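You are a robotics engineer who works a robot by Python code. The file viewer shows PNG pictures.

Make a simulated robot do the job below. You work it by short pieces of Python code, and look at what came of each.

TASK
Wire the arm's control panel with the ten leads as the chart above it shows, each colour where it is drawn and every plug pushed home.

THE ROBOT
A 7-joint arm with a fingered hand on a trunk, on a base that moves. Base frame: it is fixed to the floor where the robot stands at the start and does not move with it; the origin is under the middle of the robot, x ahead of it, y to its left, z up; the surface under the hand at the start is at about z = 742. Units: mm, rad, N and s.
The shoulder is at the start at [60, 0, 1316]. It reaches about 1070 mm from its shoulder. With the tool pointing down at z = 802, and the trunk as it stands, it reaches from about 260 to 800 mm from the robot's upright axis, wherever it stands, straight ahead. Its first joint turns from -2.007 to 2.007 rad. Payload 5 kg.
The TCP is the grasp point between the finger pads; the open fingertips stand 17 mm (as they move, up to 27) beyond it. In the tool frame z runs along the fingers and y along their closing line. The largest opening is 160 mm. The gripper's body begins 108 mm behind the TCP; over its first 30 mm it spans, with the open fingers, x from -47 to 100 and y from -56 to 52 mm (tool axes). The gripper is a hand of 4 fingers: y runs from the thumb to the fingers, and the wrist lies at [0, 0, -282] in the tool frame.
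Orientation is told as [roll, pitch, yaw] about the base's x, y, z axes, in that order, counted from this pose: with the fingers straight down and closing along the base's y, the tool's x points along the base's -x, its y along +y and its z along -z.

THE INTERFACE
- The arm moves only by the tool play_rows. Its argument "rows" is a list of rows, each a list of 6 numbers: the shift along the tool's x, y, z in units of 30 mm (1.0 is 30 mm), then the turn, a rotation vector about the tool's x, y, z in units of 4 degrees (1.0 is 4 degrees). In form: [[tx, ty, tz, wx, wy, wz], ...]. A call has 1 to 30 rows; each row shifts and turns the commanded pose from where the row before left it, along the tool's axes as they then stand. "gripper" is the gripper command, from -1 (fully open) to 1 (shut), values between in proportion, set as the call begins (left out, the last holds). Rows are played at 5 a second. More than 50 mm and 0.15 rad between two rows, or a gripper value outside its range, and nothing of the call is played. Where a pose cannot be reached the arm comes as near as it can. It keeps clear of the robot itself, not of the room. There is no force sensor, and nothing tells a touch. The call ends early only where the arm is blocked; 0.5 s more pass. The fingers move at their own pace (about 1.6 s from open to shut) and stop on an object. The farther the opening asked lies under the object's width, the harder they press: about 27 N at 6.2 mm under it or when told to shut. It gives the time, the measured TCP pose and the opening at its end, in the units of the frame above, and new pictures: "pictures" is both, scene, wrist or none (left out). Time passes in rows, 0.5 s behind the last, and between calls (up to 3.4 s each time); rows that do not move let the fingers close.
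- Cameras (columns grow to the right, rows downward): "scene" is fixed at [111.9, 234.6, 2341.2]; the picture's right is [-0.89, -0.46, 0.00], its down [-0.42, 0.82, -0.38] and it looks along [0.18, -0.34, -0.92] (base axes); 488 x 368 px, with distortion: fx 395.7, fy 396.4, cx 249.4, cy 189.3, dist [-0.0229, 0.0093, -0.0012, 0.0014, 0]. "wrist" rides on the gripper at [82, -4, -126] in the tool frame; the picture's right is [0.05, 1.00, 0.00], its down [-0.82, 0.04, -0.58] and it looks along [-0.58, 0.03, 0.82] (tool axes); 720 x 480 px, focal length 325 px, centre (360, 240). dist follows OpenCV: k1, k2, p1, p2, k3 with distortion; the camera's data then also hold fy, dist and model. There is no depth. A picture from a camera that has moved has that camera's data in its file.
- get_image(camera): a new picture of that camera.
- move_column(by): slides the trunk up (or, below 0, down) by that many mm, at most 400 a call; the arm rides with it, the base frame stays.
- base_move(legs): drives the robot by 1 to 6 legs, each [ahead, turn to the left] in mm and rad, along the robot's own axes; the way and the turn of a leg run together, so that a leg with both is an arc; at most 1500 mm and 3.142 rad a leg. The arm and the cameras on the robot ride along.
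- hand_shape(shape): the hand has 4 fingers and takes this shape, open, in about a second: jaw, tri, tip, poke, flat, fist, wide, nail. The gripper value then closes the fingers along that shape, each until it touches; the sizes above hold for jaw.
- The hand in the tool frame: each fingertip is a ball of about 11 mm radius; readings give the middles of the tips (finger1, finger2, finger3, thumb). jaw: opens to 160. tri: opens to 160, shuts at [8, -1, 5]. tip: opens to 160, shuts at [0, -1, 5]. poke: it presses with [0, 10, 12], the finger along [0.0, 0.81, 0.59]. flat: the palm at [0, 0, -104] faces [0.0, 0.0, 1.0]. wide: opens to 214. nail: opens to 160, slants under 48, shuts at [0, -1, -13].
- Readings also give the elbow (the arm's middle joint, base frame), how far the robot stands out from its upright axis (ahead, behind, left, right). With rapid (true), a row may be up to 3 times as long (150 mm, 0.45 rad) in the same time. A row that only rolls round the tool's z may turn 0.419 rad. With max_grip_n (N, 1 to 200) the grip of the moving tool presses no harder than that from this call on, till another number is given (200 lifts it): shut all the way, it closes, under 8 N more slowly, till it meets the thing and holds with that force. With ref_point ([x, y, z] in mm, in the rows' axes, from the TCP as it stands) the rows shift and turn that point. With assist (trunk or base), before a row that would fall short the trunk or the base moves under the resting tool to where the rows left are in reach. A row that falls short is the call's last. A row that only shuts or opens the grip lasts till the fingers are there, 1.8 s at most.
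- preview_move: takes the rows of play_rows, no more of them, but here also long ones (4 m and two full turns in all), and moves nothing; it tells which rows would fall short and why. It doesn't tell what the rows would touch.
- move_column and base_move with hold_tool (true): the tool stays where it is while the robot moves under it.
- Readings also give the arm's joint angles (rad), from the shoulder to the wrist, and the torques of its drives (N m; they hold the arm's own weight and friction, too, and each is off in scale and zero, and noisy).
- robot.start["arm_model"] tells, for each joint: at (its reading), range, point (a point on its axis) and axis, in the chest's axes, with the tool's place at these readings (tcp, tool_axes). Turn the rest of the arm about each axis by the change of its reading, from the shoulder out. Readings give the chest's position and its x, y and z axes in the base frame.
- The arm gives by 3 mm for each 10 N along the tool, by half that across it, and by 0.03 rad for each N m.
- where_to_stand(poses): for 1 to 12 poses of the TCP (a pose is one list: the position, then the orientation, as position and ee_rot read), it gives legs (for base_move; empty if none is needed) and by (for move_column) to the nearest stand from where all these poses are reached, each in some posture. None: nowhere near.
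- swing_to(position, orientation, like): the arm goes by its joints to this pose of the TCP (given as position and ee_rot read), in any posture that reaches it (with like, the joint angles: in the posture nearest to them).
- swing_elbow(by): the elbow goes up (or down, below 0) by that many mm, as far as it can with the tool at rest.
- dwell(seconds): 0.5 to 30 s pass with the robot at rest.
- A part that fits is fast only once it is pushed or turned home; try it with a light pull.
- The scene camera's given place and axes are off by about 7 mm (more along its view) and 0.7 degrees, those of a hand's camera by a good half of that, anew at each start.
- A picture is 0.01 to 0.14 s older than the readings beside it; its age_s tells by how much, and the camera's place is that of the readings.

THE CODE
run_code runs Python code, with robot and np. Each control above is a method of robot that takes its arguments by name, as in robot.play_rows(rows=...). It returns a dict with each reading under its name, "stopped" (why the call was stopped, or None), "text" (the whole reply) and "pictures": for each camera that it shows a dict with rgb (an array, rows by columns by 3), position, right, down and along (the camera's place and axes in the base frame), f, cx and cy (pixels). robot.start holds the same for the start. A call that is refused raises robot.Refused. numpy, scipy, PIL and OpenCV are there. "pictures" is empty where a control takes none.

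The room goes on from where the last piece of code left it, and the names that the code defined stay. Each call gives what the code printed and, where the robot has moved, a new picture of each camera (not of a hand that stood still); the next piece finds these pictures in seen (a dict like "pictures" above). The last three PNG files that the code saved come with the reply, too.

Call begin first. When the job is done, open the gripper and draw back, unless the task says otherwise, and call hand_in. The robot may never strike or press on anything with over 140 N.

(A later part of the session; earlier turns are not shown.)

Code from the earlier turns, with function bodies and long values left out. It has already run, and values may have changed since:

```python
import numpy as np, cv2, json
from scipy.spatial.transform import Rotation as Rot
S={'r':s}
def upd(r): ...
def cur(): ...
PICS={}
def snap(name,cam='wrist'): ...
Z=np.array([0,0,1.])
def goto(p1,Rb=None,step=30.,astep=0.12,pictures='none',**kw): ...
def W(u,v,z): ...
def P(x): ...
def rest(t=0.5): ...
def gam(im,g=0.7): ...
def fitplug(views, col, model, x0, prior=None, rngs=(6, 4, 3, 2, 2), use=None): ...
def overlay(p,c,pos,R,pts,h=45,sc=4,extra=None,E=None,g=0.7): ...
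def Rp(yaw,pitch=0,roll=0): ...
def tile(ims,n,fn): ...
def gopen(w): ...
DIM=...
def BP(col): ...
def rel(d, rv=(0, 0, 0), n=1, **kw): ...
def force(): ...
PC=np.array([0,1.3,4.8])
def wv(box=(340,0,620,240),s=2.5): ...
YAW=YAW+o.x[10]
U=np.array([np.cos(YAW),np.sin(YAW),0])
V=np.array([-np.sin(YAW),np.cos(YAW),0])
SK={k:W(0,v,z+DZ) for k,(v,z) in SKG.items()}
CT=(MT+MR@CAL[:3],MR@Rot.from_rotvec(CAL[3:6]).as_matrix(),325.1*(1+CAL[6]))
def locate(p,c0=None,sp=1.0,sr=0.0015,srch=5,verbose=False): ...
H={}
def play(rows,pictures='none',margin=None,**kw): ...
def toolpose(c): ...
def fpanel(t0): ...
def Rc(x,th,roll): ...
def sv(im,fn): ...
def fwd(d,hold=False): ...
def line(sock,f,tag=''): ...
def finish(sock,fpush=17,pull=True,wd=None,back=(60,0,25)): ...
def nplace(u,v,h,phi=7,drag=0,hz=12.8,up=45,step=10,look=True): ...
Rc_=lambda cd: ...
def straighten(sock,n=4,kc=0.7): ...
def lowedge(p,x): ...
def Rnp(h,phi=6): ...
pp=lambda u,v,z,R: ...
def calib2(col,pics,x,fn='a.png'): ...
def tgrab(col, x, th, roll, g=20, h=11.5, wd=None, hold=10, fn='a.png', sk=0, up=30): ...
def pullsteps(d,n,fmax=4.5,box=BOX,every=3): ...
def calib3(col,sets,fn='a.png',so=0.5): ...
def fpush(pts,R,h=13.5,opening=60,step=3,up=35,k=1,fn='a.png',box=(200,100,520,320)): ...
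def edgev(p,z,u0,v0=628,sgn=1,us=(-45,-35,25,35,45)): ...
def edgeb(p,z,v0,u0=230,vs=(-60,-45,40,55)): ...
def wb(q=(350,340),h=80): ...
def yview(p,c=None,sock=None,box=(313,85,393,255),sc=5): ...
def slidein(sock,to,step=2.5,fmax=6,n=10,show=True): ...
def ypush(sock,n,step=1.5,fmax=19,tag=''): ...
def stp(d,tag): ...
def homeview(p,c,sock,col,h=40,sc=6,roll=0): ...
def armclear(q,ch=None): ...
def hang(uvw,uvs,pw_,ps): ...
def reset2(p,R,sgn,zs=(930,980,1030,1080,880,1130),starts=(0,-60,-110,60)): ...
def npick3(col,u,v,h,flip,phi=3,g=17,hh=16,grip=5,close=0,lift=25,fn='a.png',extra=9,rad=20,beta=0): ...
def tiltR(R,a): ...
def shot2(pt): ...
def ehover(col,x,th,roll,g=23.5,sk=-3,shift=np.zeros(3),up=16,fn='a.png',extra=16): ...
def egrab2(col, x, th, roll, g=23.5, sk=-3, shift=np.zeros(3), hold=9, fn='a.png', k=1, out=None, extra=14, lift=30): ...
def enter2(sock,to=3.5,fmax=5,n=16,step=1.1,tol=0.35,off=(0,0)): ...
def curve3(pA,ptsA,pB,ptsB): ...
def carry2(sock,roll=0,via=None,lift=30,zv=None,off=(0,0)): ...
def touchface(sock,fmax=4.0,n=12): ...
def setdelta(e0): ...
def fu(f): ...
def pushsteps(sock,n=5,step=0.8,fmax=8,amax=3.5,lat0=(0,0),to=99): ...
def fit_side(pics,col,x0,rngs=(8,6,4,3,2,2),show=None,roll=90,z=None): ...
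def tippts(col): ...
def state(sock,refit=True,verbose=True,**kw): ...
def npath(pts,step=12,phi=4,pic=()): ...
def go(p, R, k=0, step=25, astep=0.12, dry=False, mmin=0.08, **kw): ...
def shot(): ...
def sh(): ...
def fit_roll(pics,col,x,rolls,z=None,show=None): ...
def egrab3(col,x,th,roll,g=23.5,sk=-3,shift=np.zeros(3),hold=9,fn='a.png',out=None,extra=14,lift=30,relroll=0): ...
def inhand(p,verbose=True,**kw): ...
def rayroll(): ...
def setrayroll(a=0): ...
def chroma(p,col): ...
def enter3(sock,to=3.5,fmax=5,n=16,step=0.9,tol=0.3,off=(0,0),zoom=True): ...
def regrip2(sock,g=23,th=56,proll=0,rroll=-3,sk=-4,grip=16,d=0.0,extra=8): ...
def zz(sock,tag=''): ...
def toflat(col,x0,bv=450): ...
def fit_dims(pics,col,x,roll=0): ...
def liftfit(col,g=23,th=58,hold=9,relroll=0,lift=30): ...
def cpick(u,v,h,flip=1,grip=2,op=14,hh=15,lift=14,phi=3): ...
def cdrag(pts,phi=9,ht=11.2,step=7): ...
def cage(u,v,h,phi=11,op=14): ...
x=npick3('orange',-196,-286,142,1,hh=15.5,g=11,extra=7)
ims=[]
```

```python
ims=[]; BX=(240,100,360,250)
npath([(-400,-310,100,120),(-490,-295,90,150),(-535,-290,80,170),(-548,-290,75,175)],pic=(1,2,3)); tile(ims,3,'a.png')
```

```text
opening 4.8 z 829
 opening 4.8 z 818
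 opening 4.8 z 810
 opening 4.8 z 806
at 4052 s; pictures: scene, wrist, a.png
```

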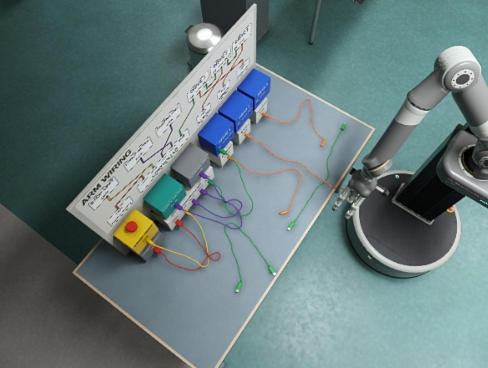

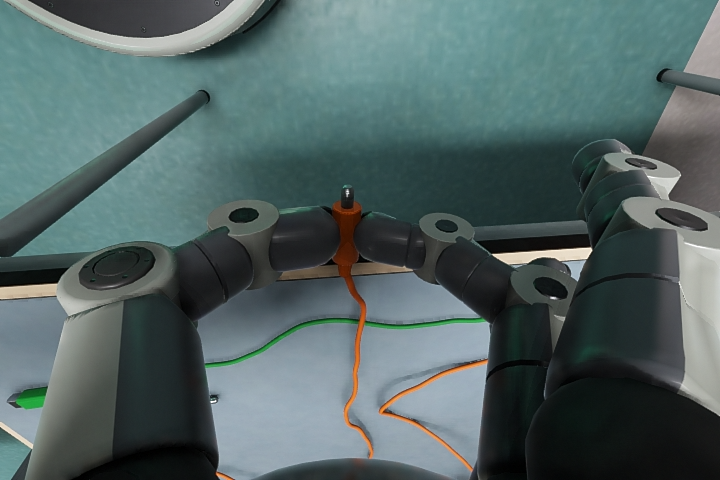

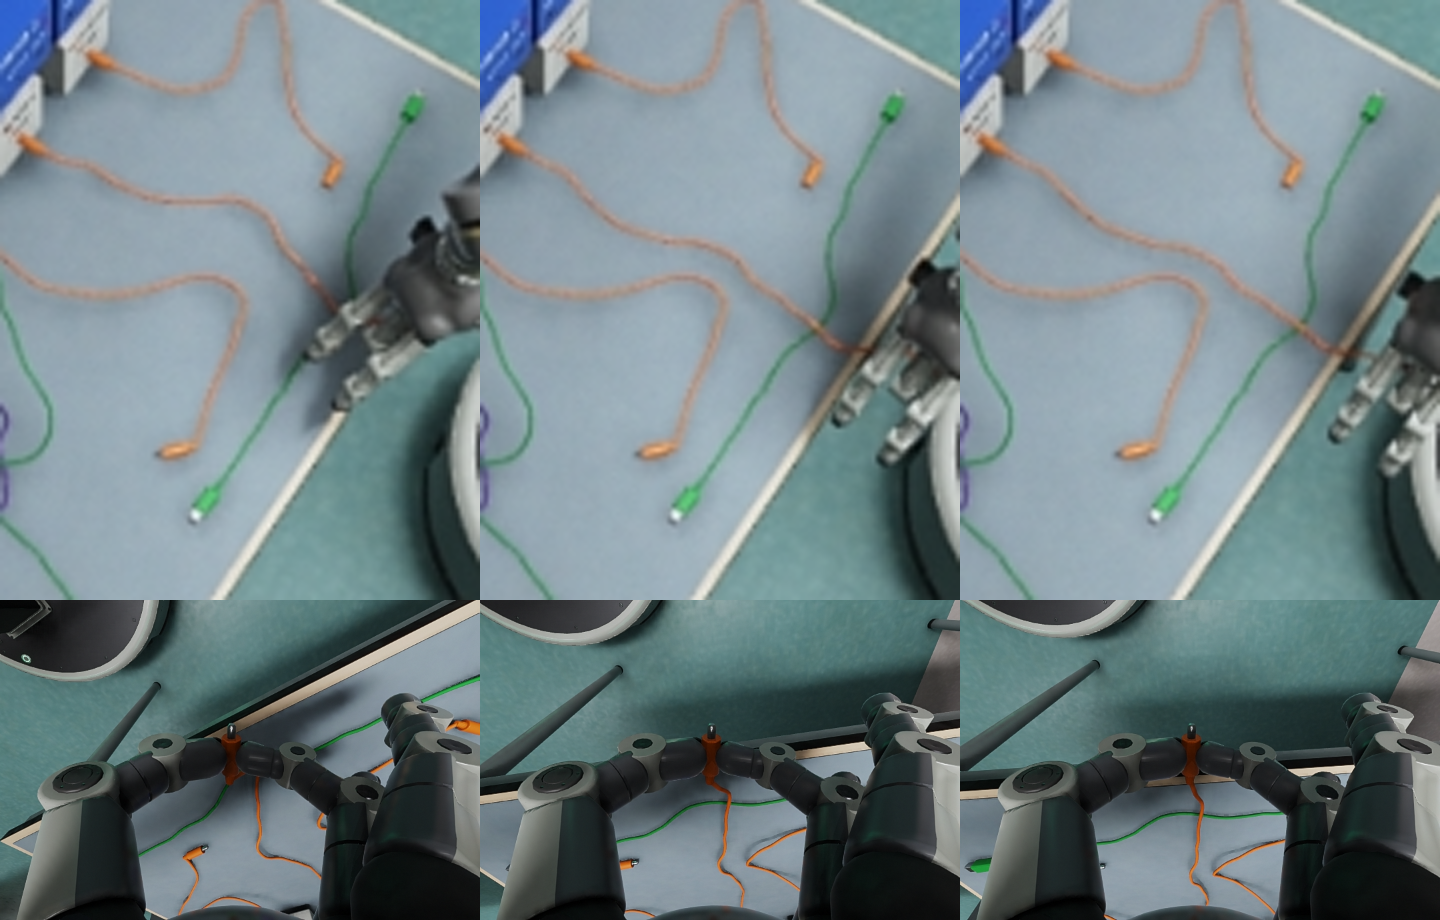

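```python
ims=[]; BX=(235,85,355,235)
npath([(-480,-330,150,165),(-340,-400,220,140),(-230,-420,170,110),(-220,-380,90,100),(-315,-320,45,95)],pic=(2,3,4)); tile(ims,3,'a.png')
```

```text
opening 4.8 z 878
 opening 4.8 z 946
 opening 4.8 z 901
 opening 4.8 z 818
 opening 4.8 z 772
at 4065 s; pictures: scene, wrist, a.png
```

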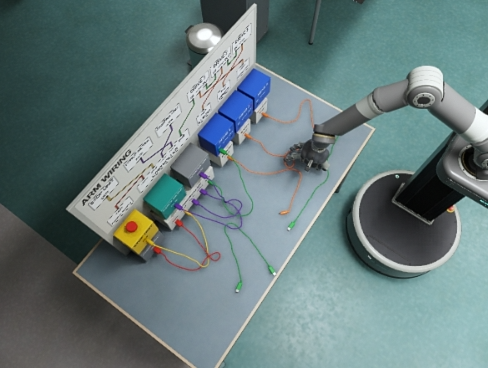

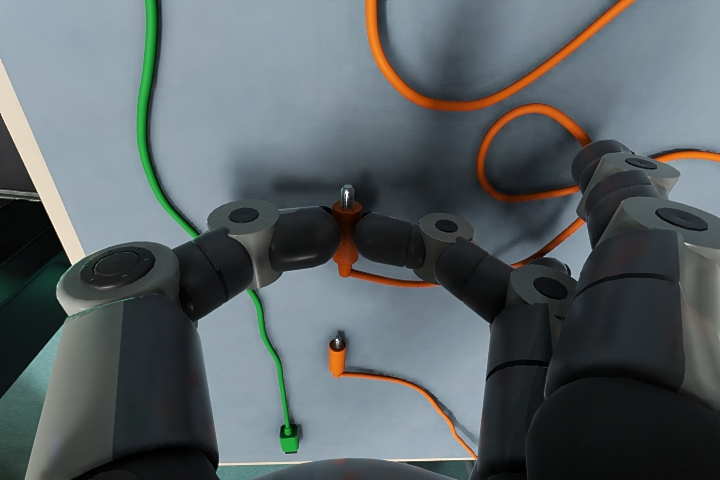

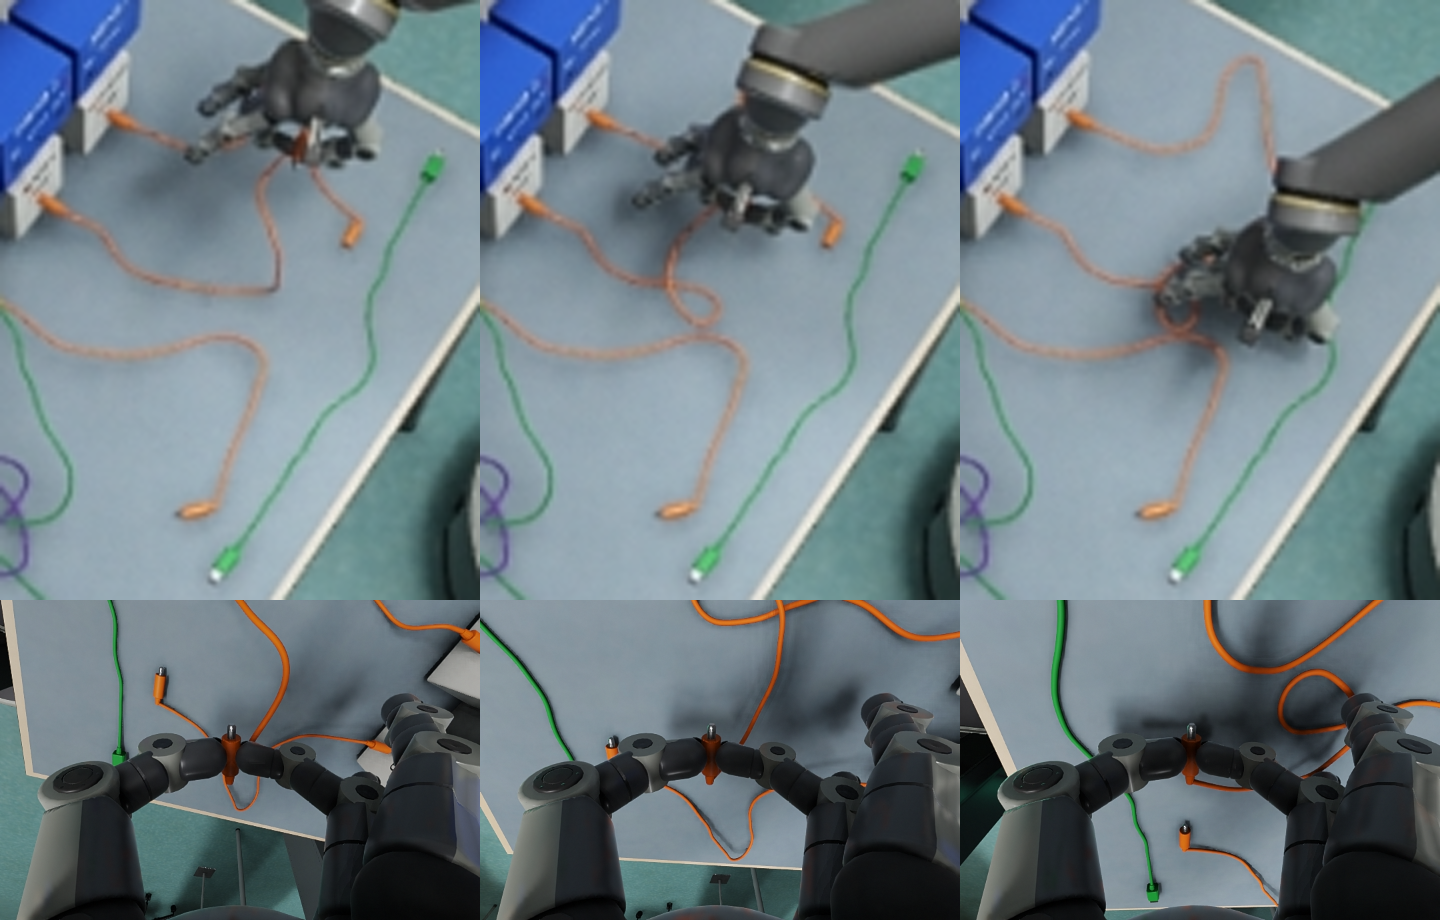

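```python
x=nplace(-335,-325,97,phi=5,hz=15); print(P(x[:3]),np.degrees(x[3]-YAW))
goto(cur()[0]+Z*130,cur()[1]); upd(robot.hand_shape(shape='tip'))
```

```text
tips [11.1 16.3 11.6 15.7] [0.3 0.8 0.4]
plug orange P [-338.42 -315.68  747.7 ] yaw 100.4 pitch,roll [0.01 0.  ] bias -0.18 n 74 med 0.05
[-338.42 -315.68  747.7 ] 100.38226221722853
at 4074 s; pictures: scene, wrist, b.png
```

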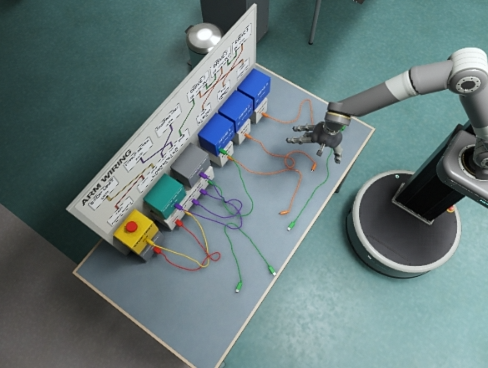

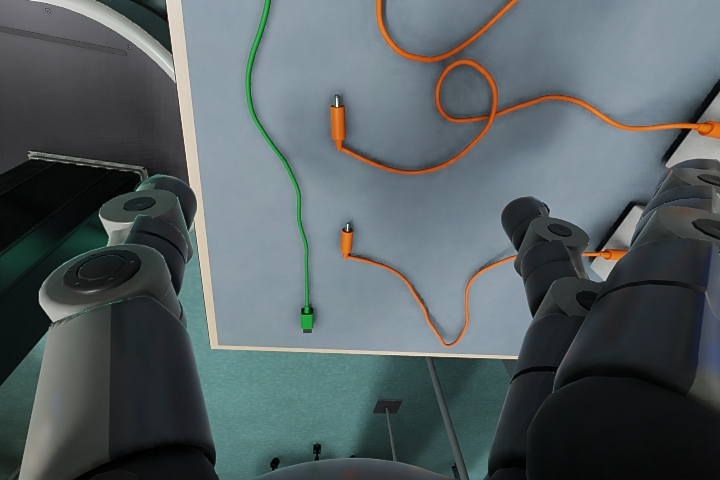

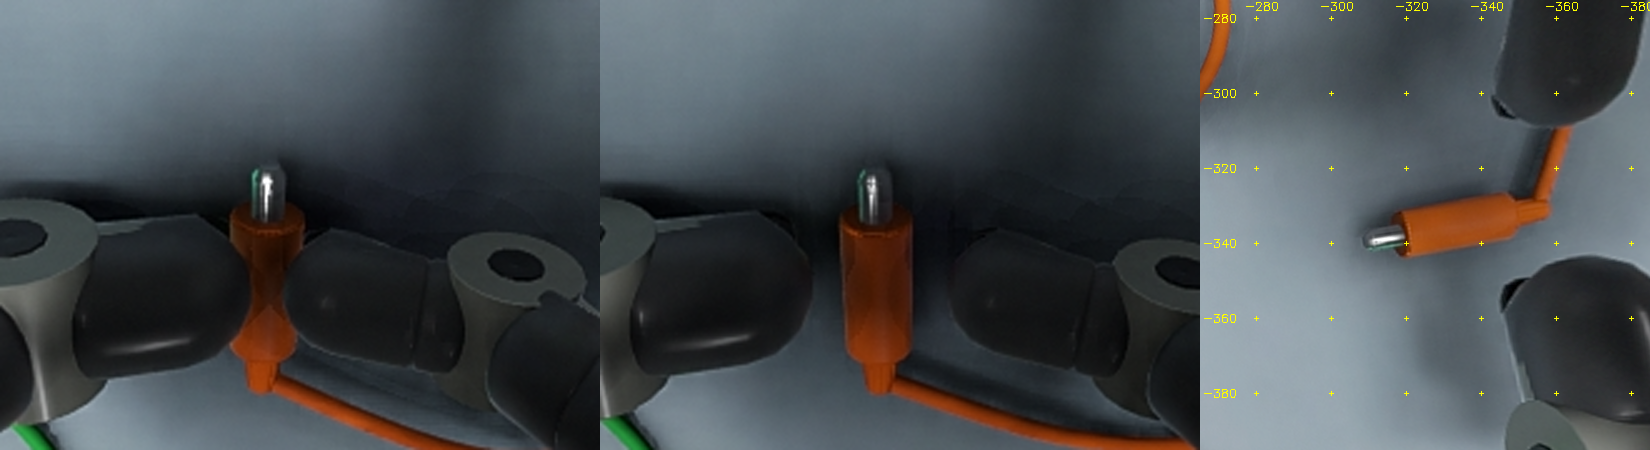

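```python
def gapfit(p,sock,col,c=None,h=45,sc=6):
    if c is None: c,k=locate(p)
    model=lambda y:(SK[sock]+U*y[0]+V*y[3]+Z*y[4],Rp(YAW+y[1],y[2]),BP(col))
    use=lambda X,xy:~((X[:,0]<-26)&(np.abs(X[:,1])<4.5))
    y,inf=fitplug([(p,c)],col,model,np.zeros(5),lambda y:np.r_[y[0]/10,y[1]/.04,y[2]/.015,y[3]/.3,y[4]/.05],(6,4,3,2,2),use)
    print(sock,'gap %.1f'%-y[0],'yaw,pitch',np.degrees(y[1:3]).round(1),'dv %.1f'%y[3],inf['n'],round(inf['med'],2))
    return -y[0],overlay(p,c,*model(y),h=h,sc=sc)
def gpose(sock,gap=0,g=23,th=60,proll=0,rroll=-3,sk=-4):
    Rm=Rp(YAW,0,np.radians(proll)); fr=SK[sock]-U*gap
    Rq=Rm@Rot.from_euler('z',np.radians(sk)).as_matrix()@Rc(np.zeros(6),th,rroll); return fr-g*U-Rq@PC,Rq,Rm,fr
def approach(sock,col,extra=10,**kw):
    pg,Rq,Rm,fr=gpose(sock,**kw); play([[0]*6]*2,gripper=gopen(DIM[col][2]+extra),max_grip_n=3)
    go(pg-U*110+Z*60,Rq,step=20); goto(pg-U*22+Z*24,Rq,12); rest(); p=snap('ap'); return gapfit(p,sock,col)
pg,Rq,_,_=gpose('sh'); reset2(pg-U*200,Rq,-1)
g_,im=approach('sh','orange'); sv(im,'a.png')
```

```text
swung 930 (np.float64(138.0), array([-334., -408.,  892.]), array([-225., -264.,  930.]))
pos [310.5, -655.6, 930.1] rot [0.157, 1.044, 3.028] open 158.9 q [1.098, 0.667, -0.037, 2.164, 0.967, -0.92, 1.508] t 4077.1
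sh gap 2.3 yaw,pitch [ 3.2 -0.2] dv -0.4 77 0.13
at 4085 s; pictures: scene, wrist, a.png
```

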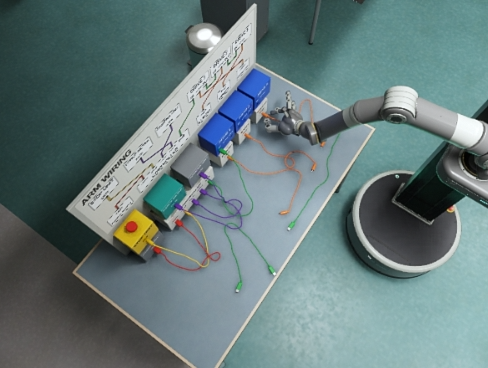

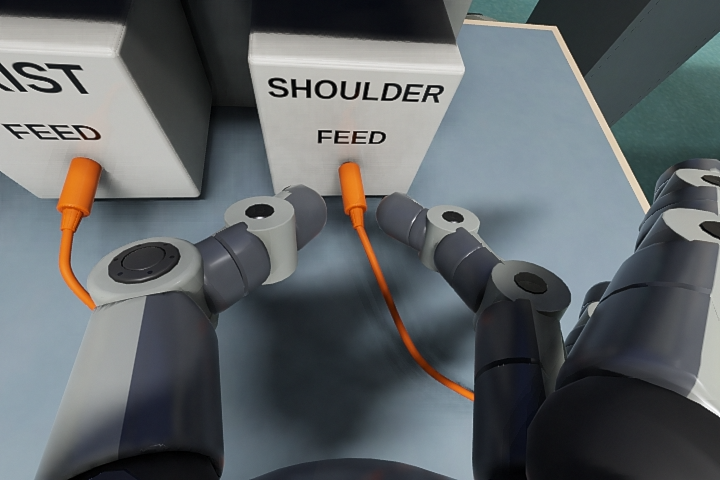

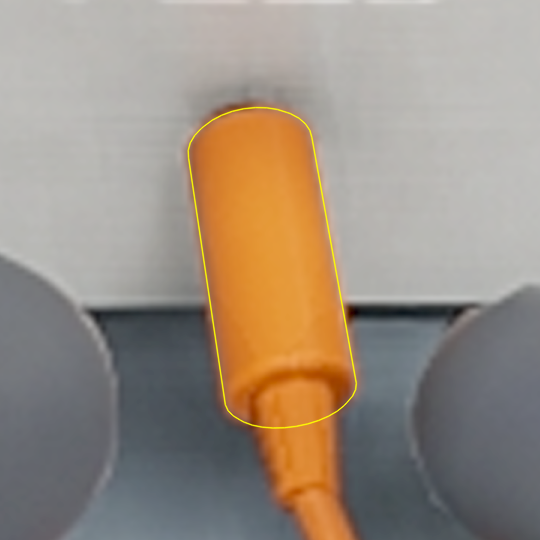

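```python
def retake(sock,col,gap,grip=16,g=23,**kw):
    pg,Rq,Rm,fr=gpose(sock,gap,g=g,**kw); H['kw']={}
    p=snap('rg'); c,k=locate(p); tp,tR=toolpose(c); off=cur()[0]-tp
    goto(pg+off+Rm[:,2]*12-U*6,Rq,6,margin=-9); goto(pg+off,Rq,3,0.03,margin=-9); rest()
    for i in range(2):
        p=snap('rg'); c,k=locate(p); tp,tR=toolpose(c)
        if np.linalg.norm(pg-tp)>0.6: rel(pg-tp,margin=-9); rest()
    H['t0']=force()[1]; p=snap('rg'); c,k=locate(p); g2,im=gapfit(p,sock,col,c,h=50,sc=5); fr=SK[sock]-U*g2
    H.update(col=col,hp=CT[0]+CT[1]@c[1].T@(fr-c[0]),hR=CT[1]@c[1].T@Rm,g=g,d=0.,sd=0.5,sg=1.5)
    play([[0]*6]*2,gripper=1,max_grip_n=5,margin=-9); play([[0]*6]*2,gripper=1,max_grip_n=grip,margin=-9)
    tile([gam(im,0.7),gam(state(sock,verbose=False),0.7)],2,'b.png'); line(sock,fpanel(H['t0']),'retake o %.1f'%S['r']['opening'])
retake('sh','orange',2.3); straighten('sh'); pushsteps('sh',n=10,step=1.2,fmax=20,to=9.4,amax=5)
```

```text
sh gap 2.3 yaw,pitch [ 3.5 -0. ] dv -0.4 90 0.09
retake o 8.7 dep 7.5 e [ 7.4 -0.   0.2] ang [-0.   0.5 -1.2] idle -11 F [ 1.4 -0.9 -0.6] | g 21.9 d 0.1 th 59.2 skew -5.6 y 0.8 [120, 7 0.09
str dep 7.5 e [7.4 0.  0.3] ang [-0.   0.6 -1.2] idle -11 F [ 2.6 -0.8 -1.3] | g 21.9 d 0.0 th 59.1 skew -5.7 y 0.8 [119, 7 0.07
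str dep 7.5 e [7.4 0.  0.2] ang [-0.   0.5 -1.2] idle -11 F [ 0.5 -0.2  0.7] | g 22.0 d 0.0 th 59.2 skew -5.7 y 0.8 [119, 7 0.07
str dep 7.4 e [ 7.4 -0.   0.1] ang [-0.   0.9 -0.8] idle -11 F [ 1.9  0.1 -0.1] | g 22.0 d 0.0 th 58.8 skew -6.0 y 0.8 [119, 7 0.09
str dep 7.4 e [7.4 0.  0.1] ang [ 0.   1.  -0.6] idle -9 F [ 4.7  1.  -2.2] | g 22.0 d 0.0 th 58.5 skew -6.1 y 0.8 [121, 7 0.09
fu -2.2 o 8.7 dep 7.3 e [7.2 0.1 0.2] ang [-0.   0.5 -0.2] idle -9 F [-3.   1.3  0.7] | g 22.2 d 0.0 th 58.9 skew -6.6 y 0.7 [122, 7 0.07
fu -5.5 o 9.0 dep 7.5 e [7.2 0.1 0.4] ang [-0.   0.6  0.5] idle -9 F [-5.9  0.3  0.3] | g 21.9 d 0.0 th 58.9 skew -7.2 y 0.8 [122, 7 0.08
fu -6.2 o 9.1 dep 7.4 e [7.3 0.1 0.4] ang [0.  1.  0.6] idle -9 F [-5.2  0.  -0.8] | g 21.6 d 0.1 th 58.4 skew -7.3 y 1.0 [121, 7 0.06
fu -8.2 o 9.0 dep 7.4 e [7.3 0.1 0.3] ang [0.  1.2 0.1] idle -9 F [-6.8  0.9 -1.2] | g 21.5 d 0.1 th 58.2 skew -6.9 y 1.1 [122, 7 0.09
fu -9.5 o 9.0 dep 7.9 e [7.9 0.  0. ] ang [0.1 0.5 0.4] idle -8 F [-8.7  0.6 -0.7] | g 21.1 d 0.1 th 58.8 skew -7.2 y 1.2 [115, 7 0.07
fu -9.1 o 9.1 dep 8.8 e [ 9.   0.  -0.1] ang [0.1 1.  0.5] idle -7 F [-9.1  0.6 -0. ] | g 21.1 d 0.1 th 58.3 skew -7.3 y 1.2 [117, 7 0.07
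fu -10.2 o 9.1 dep 9.3 e [ 9.5  0.  -0.2] ang [0.1 1.  0.6] idle -6 F [-8.8  0.7 -1.2] | g 21.2 d 0.1 th 58.2 skew -7.4 y 1.2 [117, 7 0.09
fu -11.8 o 9.1 dep 9.7 e [ 9.9  0.  -0.1] ang [0.1 0.9 0.6] idle -6 F [-13.1   0.7   1.1] | g 21.1 d 0.1 th 58.3 skew -7.4 y 1.2 [117, 7 0.08
at 4097 s; pictures: scene, wrist, b.png, a.png
```

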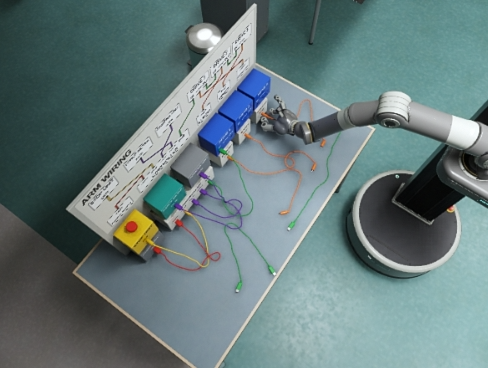

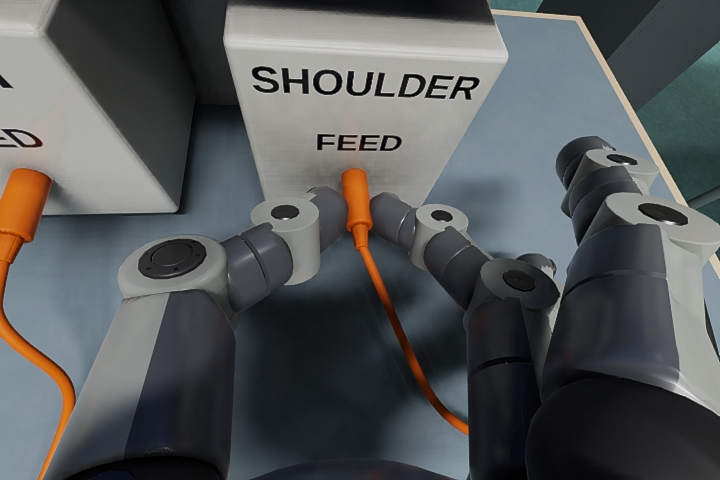

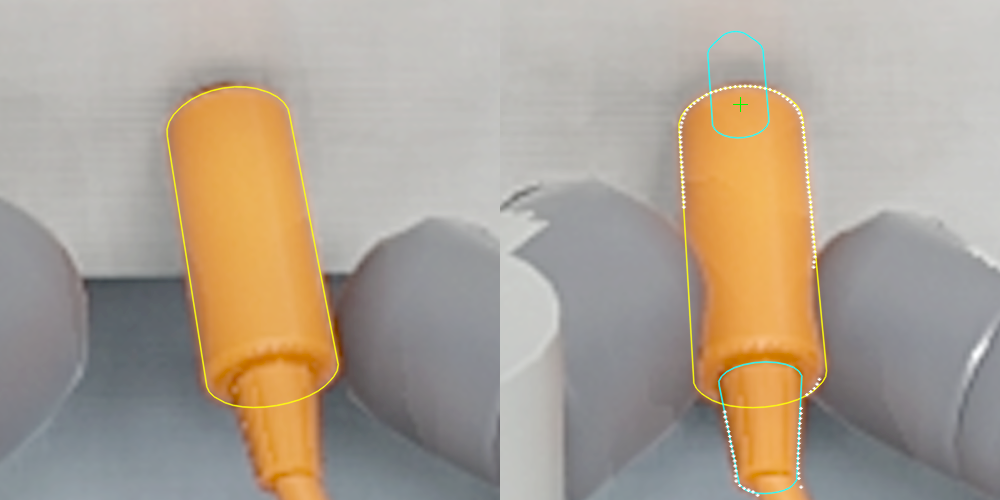

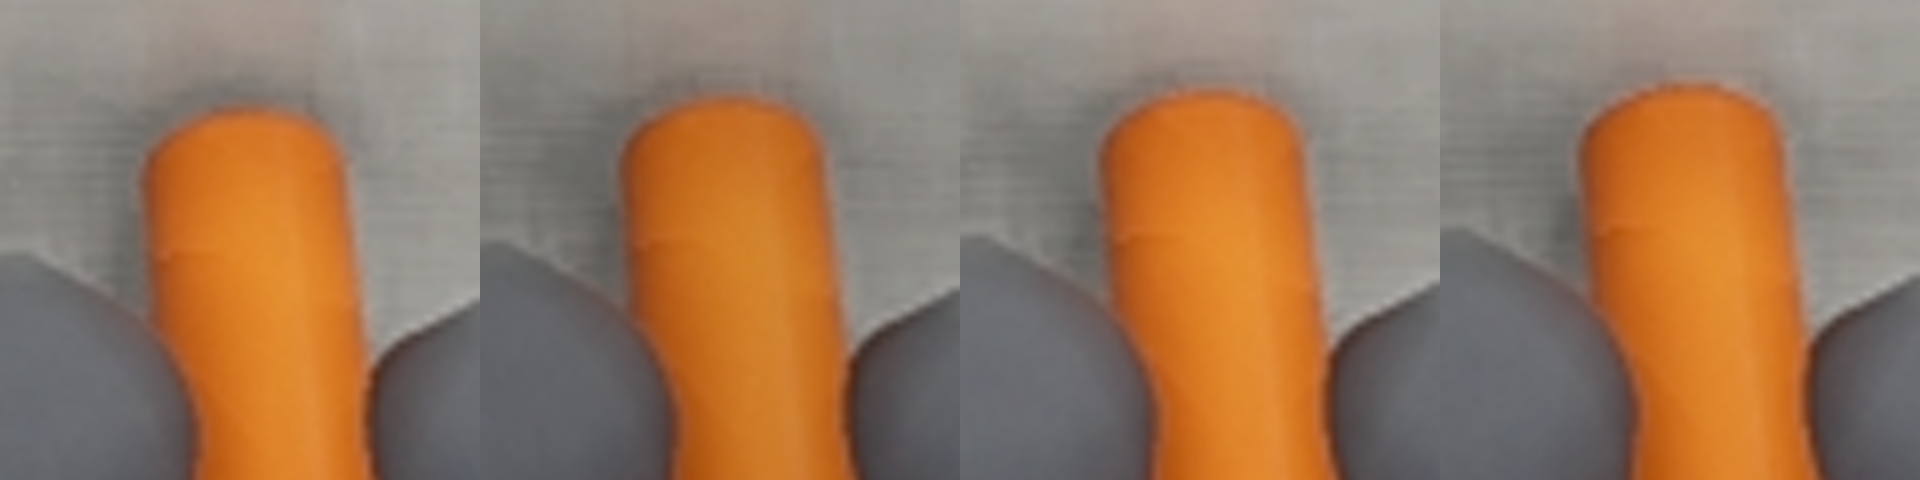

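```python
finish('sh',fpush=18,pull=False,back=(10,0,10)); p=snap('ap'); g_,i1=gapfit(p,'sh','orange')
goto(cur()[0]-U*90+Z*40,cur()[1],20)
g_,i2=approach('wr','orange'); tile([i1,i2],2,'a.png')
```

```text
push dep 9.7 e [10.   0.  -0.1] ang [0.1 1.6 0.5] idle -5 F [-14.9   0.5   0.8] | g 20.8 d 0.1 th 57.6 skew -7.2 y 1.3 [114, 7 0.07
push dep 9.8 e [10.  0. -0.] ang [0.1 2.  0.7] idle -5 F [-15.6   1.2  -0.1] | g 20.6 d 0.1 th 57.1 skew -7.3 y 1.5 [114, 7 0.08
push dep 9.7 e [10.   0.  -0.2] ang [0.1 1.8 0.6] idle -5 F [-15.5   1.1  -1.4] | g 20.4 d 0.1 th 57.2 skew -7.3 y 1.7 [114, 7 0.12
push dep 9.7 e [ 9.9  0.  -0.1] ang [0.1 1.6 0.6] idle -4 F [-19.1   1.5  -1. ] | g 20.5 d 0.1 th 57.4 skew -7.3 y 2.1 [110, 6 0.08
ease dep 9.7 e [ 9.9  0.1 -0.1] ang [0.1 0.8 0.8] idle -5 F [-4.6  2.3 -1.4] | g 20.9 d 0.1 th 58.5 skew -7.6 y 1.7 [113, 7 0.09
home depth 9.7 under pull None
sh gap 0.0 yaw,pitch [ 0.6 -0.5] dv -0.1 76 0.11
wr gap 0.1 yaw,pitch [ 0.  -0.2] dv -0.1 77 0.13
at 4109 s; pictures: scene, wrist, a.png
```

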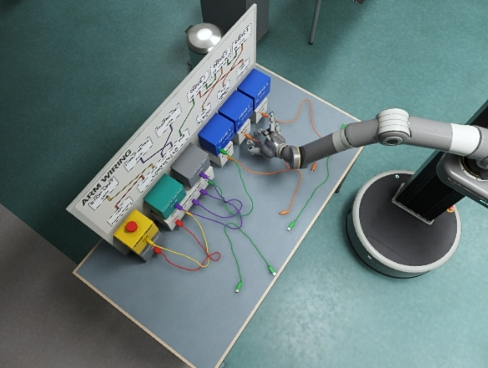

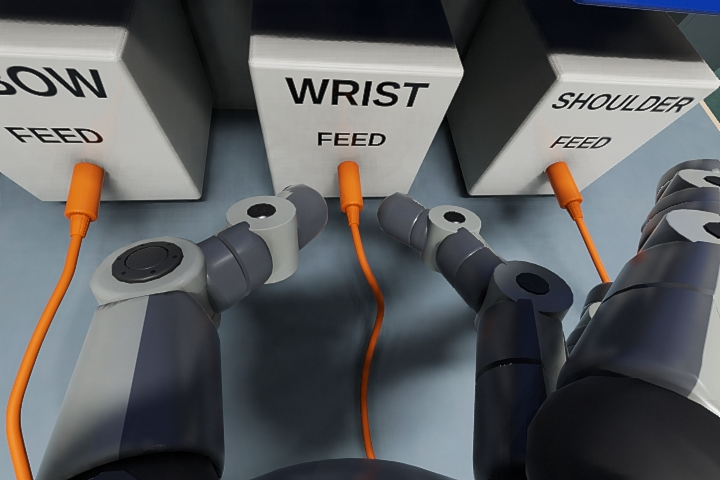

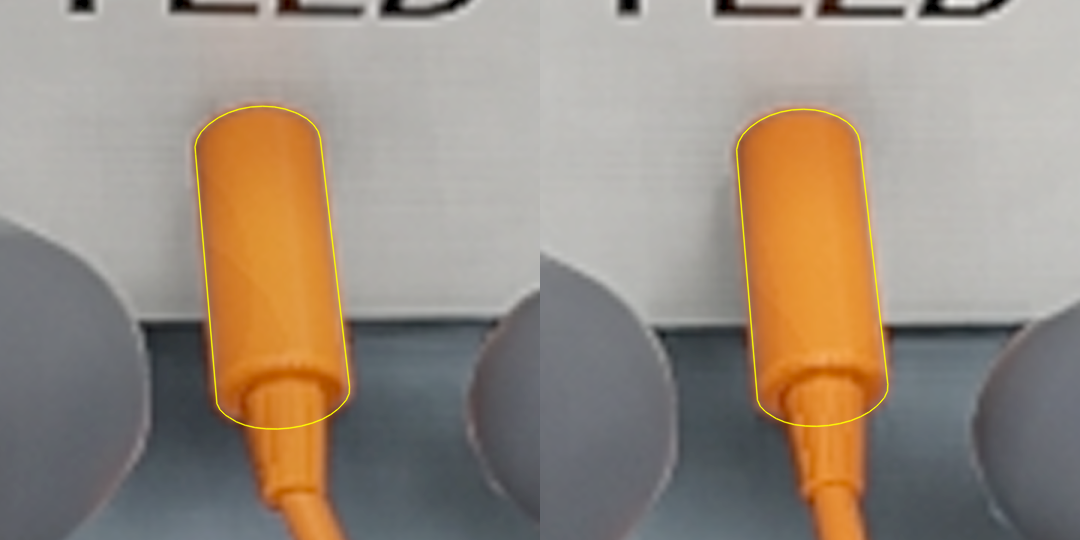

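```python
p=PICS['ap']; out=[gapfit(p,'elb','orange')[1]]
goto(cur()[0]-U*90+Z*40,cur()[1],20); fwd(200)
pg,Rq,_,_=gpose('elb'); go(pg-U*110+Z*60-V*45,Rq,step=20); goto(pg-U*30+Z*30-V*45,Rq,15); rest(); p=snap('ap'); out.append(gapfit(p,'elb','orange')[1]); out.append(gapfit(p,'bus','green')[1]); tile(out,3,'a.png')
```

```text
elb gap 1.6 yaw,pitch [4.8 0.1] dv -0.3 84 0.1
base [-858.05 -403.21] 88.8 None []
elb gap 1.5 yaw,pitch [3.3 0.1] dv -0.4 57 0.13
bus gap 1.5 yaw,pitch [0.5 0. ] dv 0.1 25 0.06
at 4116 s; pictures: scene, wrist, a.png
```

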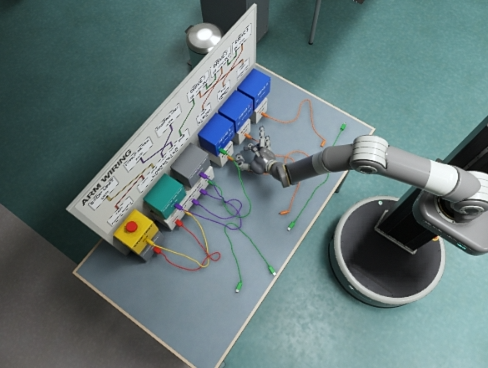

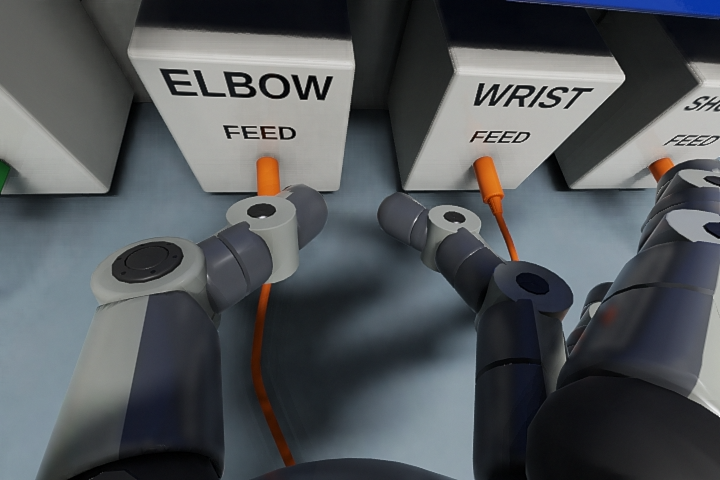

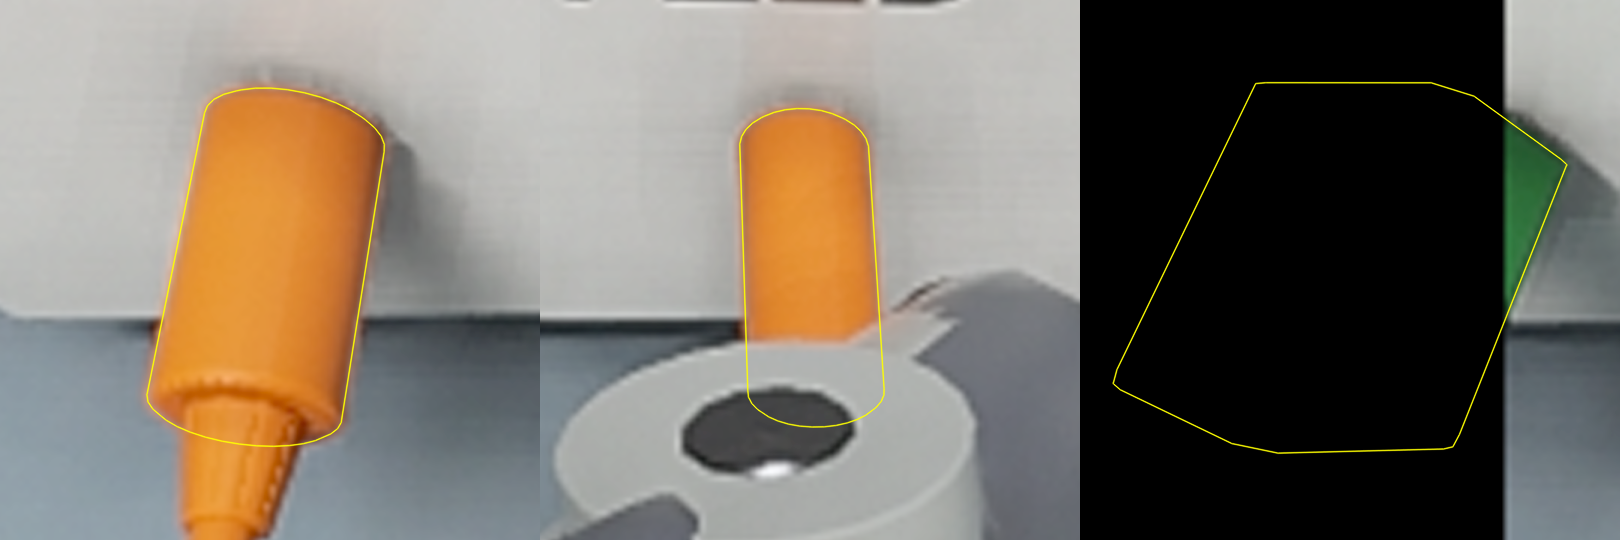

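```python
goto(pg-U*22+Z*28,Rq,10); rest()
retake('elb','orange',1.5); straighten('elb'); pushsteps('elb',n=10,step=1.2,fmax=18,to=9.4,amax=5)
finish('elb',fpush=18,pull=False,back=(10,0,10)); p=snap('ap'); g_,i1=gapfit(p,'elb','orange'); sv(i1,'a.png')
```

```text
elb gap 1.2 yaw,pitch [3.6 3.1] dv -0.4 92 0.15
retake o 8.1 dep 8.4 e [7.7 0.3 1.4] ang [-0.   2.7  1.8] idle -12 F [0.2 0.2 0.3] | g 22.2 d 0.0 th 56.6 skew -8.5 y 1.7 [118, 7 0.16
str dep 8.4 e [7.8 0.2 1.3] ang [-0.   2.5  1.6] idle -10 F [ 0.9 -0.6 -0.5] | g 22.3 d 0.0 th 56.8 skew -8.4 y 1.7 [118, 7 0.14
str dep 8.5 e [7.7 0.2 1.2] ang [ 0.  -0.1  0.1] idle -10 F [-1.  -1.4  0. ] | g 22.3 d 0.1 th 59.5 skew -7.1 y 1.8 [117, 7 0.12
fu -3.5 o 8.1 dep 8.6 e [7.7 0.2 1.3] ang [0.  0.1 0.1] idle -10 F [-3.1 -0.8 -0.3] | g 22.2 d 0.1 th 59.2 skew -7.1 y 1.8 [118, 7 0.12
fu -4.8 o 8.2 dep 8.6 e [7.7 0.1 1.2] ang [ 0.  -0.1 -0. ] idle -10 F [-0.8  0.  -3.3] | g 22.0 d 0.1 th 59.5 skew -7.0 y 1.8 [117, 7 0.15
fu -7.6 o 8.0 dep 8.6 e [7.8 0.1 1.2] ang [ 0.  -0.1  0. ] idle -10 F [-6.2 -1.5 -1.2] | g 21.9 d 0.1 th 59.4 skew -7.1 y 1.9 [118, 7 0.14
fu -9.2 o 8.0 dep 8.6 e [7.9 0.1 1. ] ang [-0.  -0.4 -0.4] idle -10 F [-8.6 -1.1 -0.5] | g 21.7 d 0.1 th 59.7 skew -6.7 y 2.1 [116, 7 0.14
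fu -10.0 o 8.1 dep 8.8 e [8.  0.1 1.1] ang [-0.  -0.4 -0.5] idle -9 F [-9.3 -1.8 -0.6] | g 21.5 d 0.1 th 59.6 skew -6.6 y 2.1 [117, 7 0.16
fu -11.3 o 8.3 dep 9.6 e [8.8 0.1 1.1] ang [ 0.3 -0.2 -0.6] idle -8 F [-8.2 -0.8 -2.6] | g 21.6 d 0.1 th 59.6 skew -6.6 y 2.2 [115, 7 0.12
push dep 9.6 e [8.8 0.1 1.1] ang [ 0.3  0.  -0.5] idle -8 F [-11.2  -1.7  -1.3] | g 21.5 d 0.1 th 59.4 skew -6.6 y 2.2 [116, 7 0.13
push dep 9.7 e [9.1 0.  1. ] ang [ 0.3  0.8 -0.5] idle -8 F [-13.3  -1.2  -1.1] | g 21.1 d 0.1 th 58.5 skew -6.6 y 2.4 [116, 7 0.12
push dep 9.6 e [ 9.2 -0.   0.8] ang [ 0.2  1.  -0.3] idle -7 F [-17.   -2.    0.1] | g 20.9 d 0.1 th 58.3 skew -6.8 y 2.7 [116, 7 0.14
push dep 9.7 e [ 9.3 -0.   0.7] ang [ 0.2  1.3 -0.2] idle -7 F [-14.6  -0.6  -2.6] | g 20.3 d 0.1 th 58.0 skew -6.9 y 3.2 [114, 7 0.14
push dep 9.7 e [9.3 0.  0.7] ang [ 0.3  1.2 -0.1] idle -6 F [-18.8  -1.5  -0.6] | g 20.2 d 0.1 th 58.1 skew -6.9 y 3.4 [111, 6 0.14
ease dep 9.6 e [9.1 0.1 0.8] ang [0.2 0.5 0.1] idle -8 F [-2.2 -0.3 -4.4] | g 20.8 d 0.1 th 58.9 skew -7.2 y 3.4 [113, 7 0.13
home depth 9.7 under pull None
elb gap -0.0 yaw,pitch [-0.3 -0.2] dv -0.1 76 0.16
at 4135 s; pictures: scene, wrist, b.png, a.png
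```

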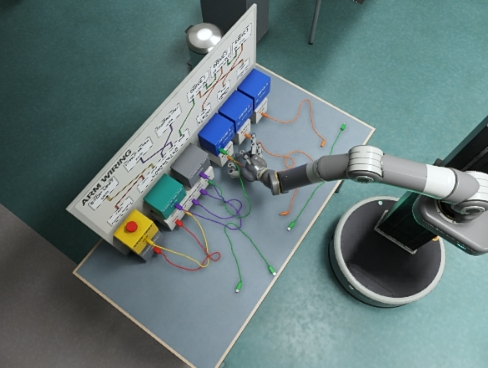

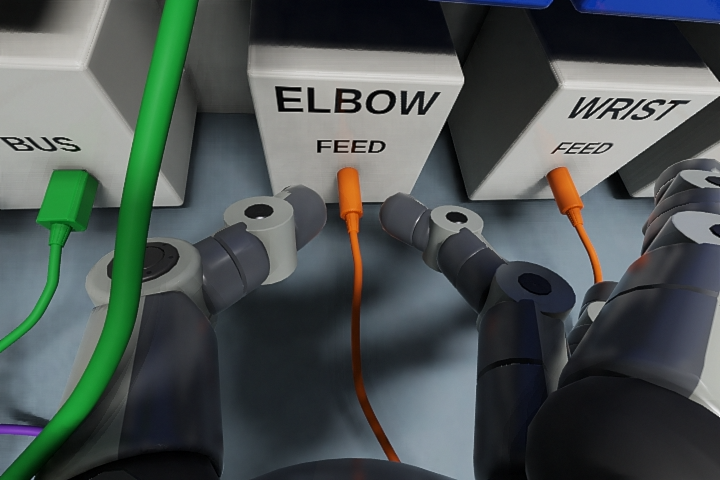

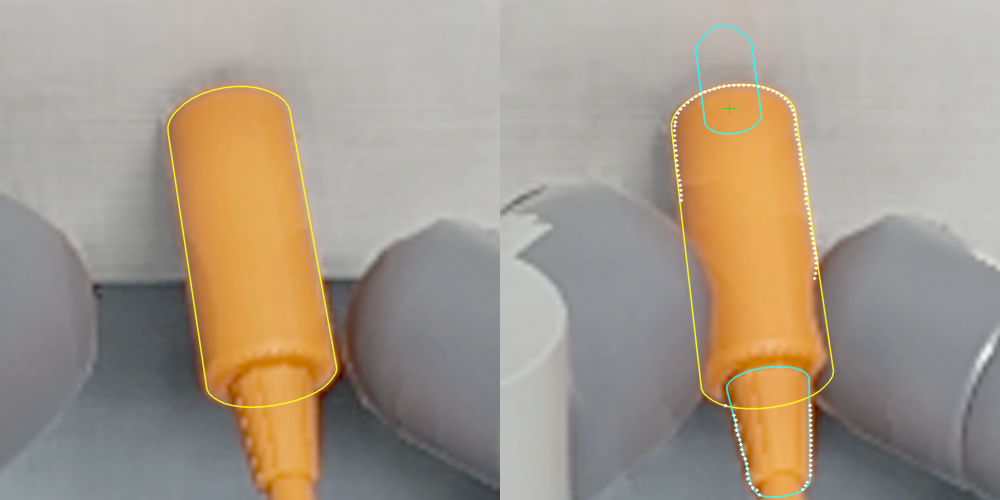

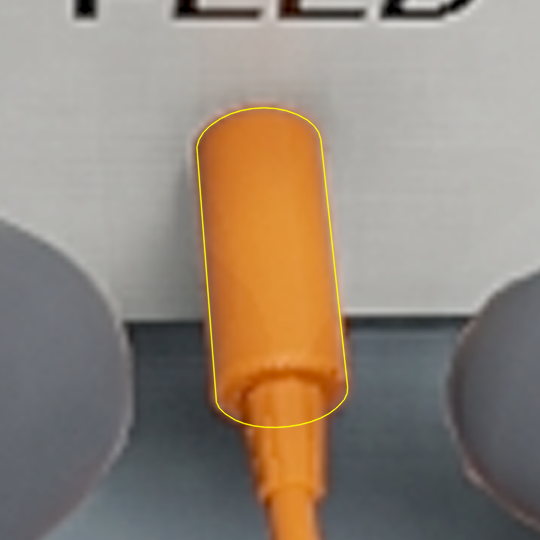

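```python
g_,i1=gapfit(PICS['ap'],'bus','green',h=60,sc=6); sv(i1,'a.png')
Rq=cur()[1]; goto(cur()[0]-U*25-V*35+Z*5,Rq,10); i2=wv((0,0,720,480),1); goto(cur()[0]-U*50-V*40+Z*10,Rq,12); i3=wv((0,0,720,480),1); sv(np.hstack([i2,i3]),'b.png')
```

```text
bus gap 0.3 yaw,pitch [-0.2  0.6] dv 1.2 112 0.13
at 4138 s; pictures: scene, wrist, a.png, b.png
```

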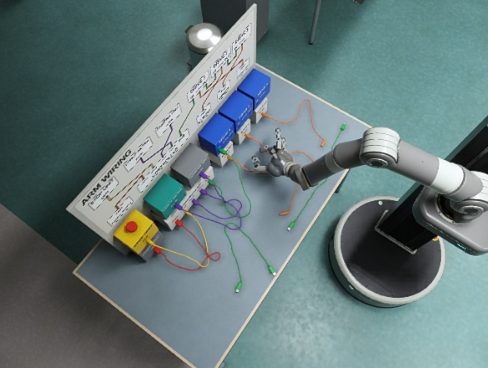

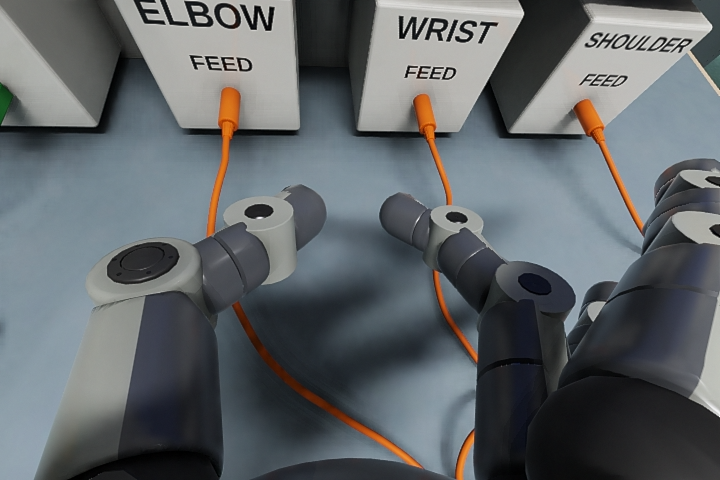

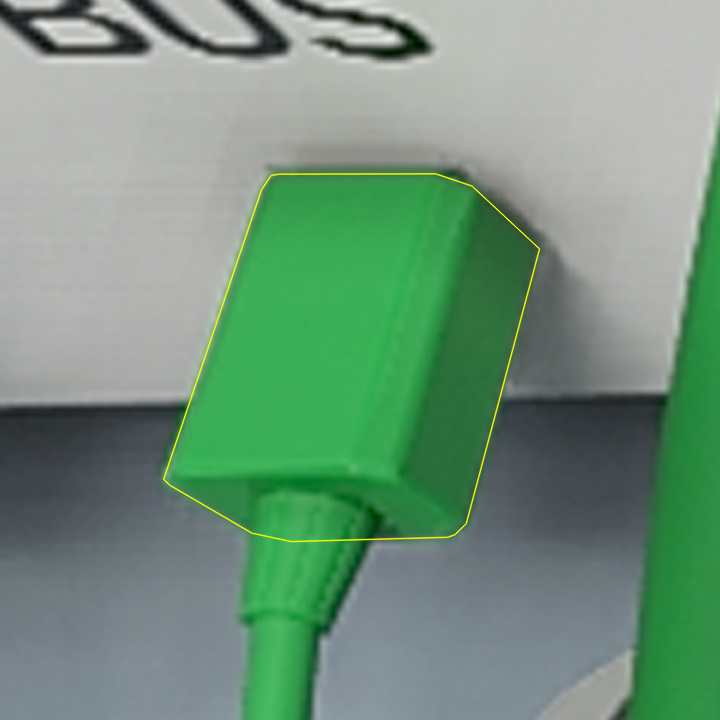

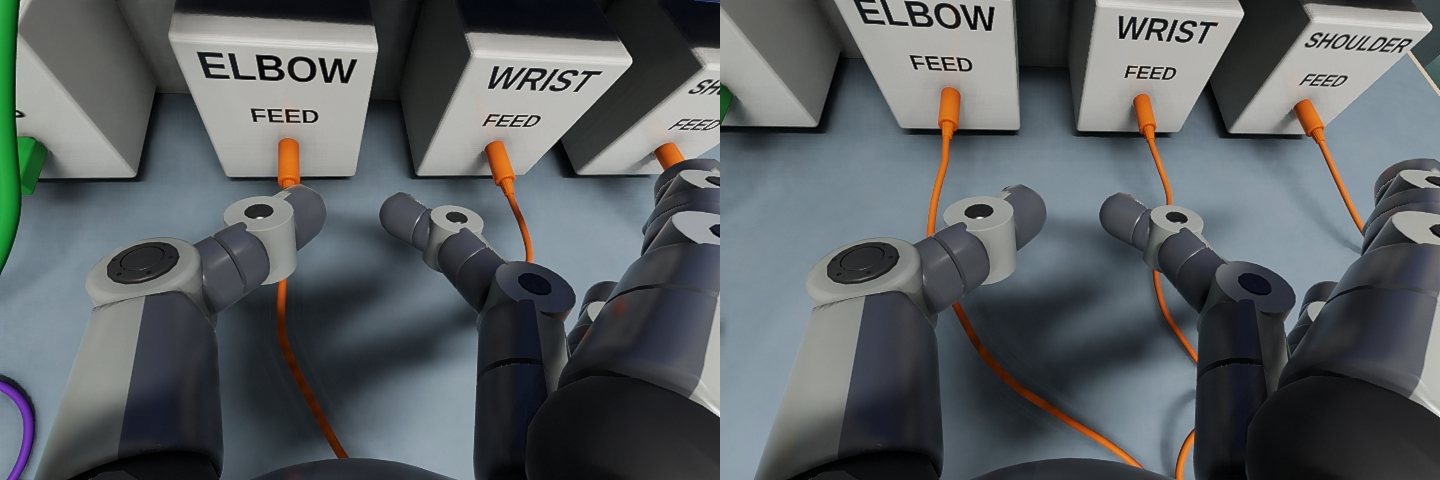

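```python
goto(cur()[0]-U*120+Z*110,cur()[1],20); reset2(W(-400,-50,960),Rc_(90),+1)
x=npick3('green',-400,-33,90,1,hh=16,g=17)
```

```text
swung 930 (np.float64(145.0), array([-400., -210.,  898.]), array([-241.,  -24.,  940.]))
pos [185.9, -276.0, 931.6] rot [0.036, 0.002, -1.699] open 25.4 q [0.944, 0.532, -0.03, 1.838, -0.232, 0.866, 0.354] t 4144.0
plug green P [-397.65  -32.31  748.2 ] yaw 86.6 pitch,roll [ 0.01 -0.01] bias -0.4 n 74 med 0.11
plug green P [-398.29  -31.77  748.2 ] yaw 86.7 pitch,roll [0.03 0.01] bias -0.42 n 85 med 0.16
down [21.1 15.7 24.2 15.6] [-1.3 -0.5  1.6]
held 7.4 [[29.6, 99.7, 2.1], [-0.2, 13.4, -12.3], [-29.6, 99.7, 2.4], [0.4, -18.0, -14.2]]
at 4159 s; pictures: scene, wrist, a.png
```

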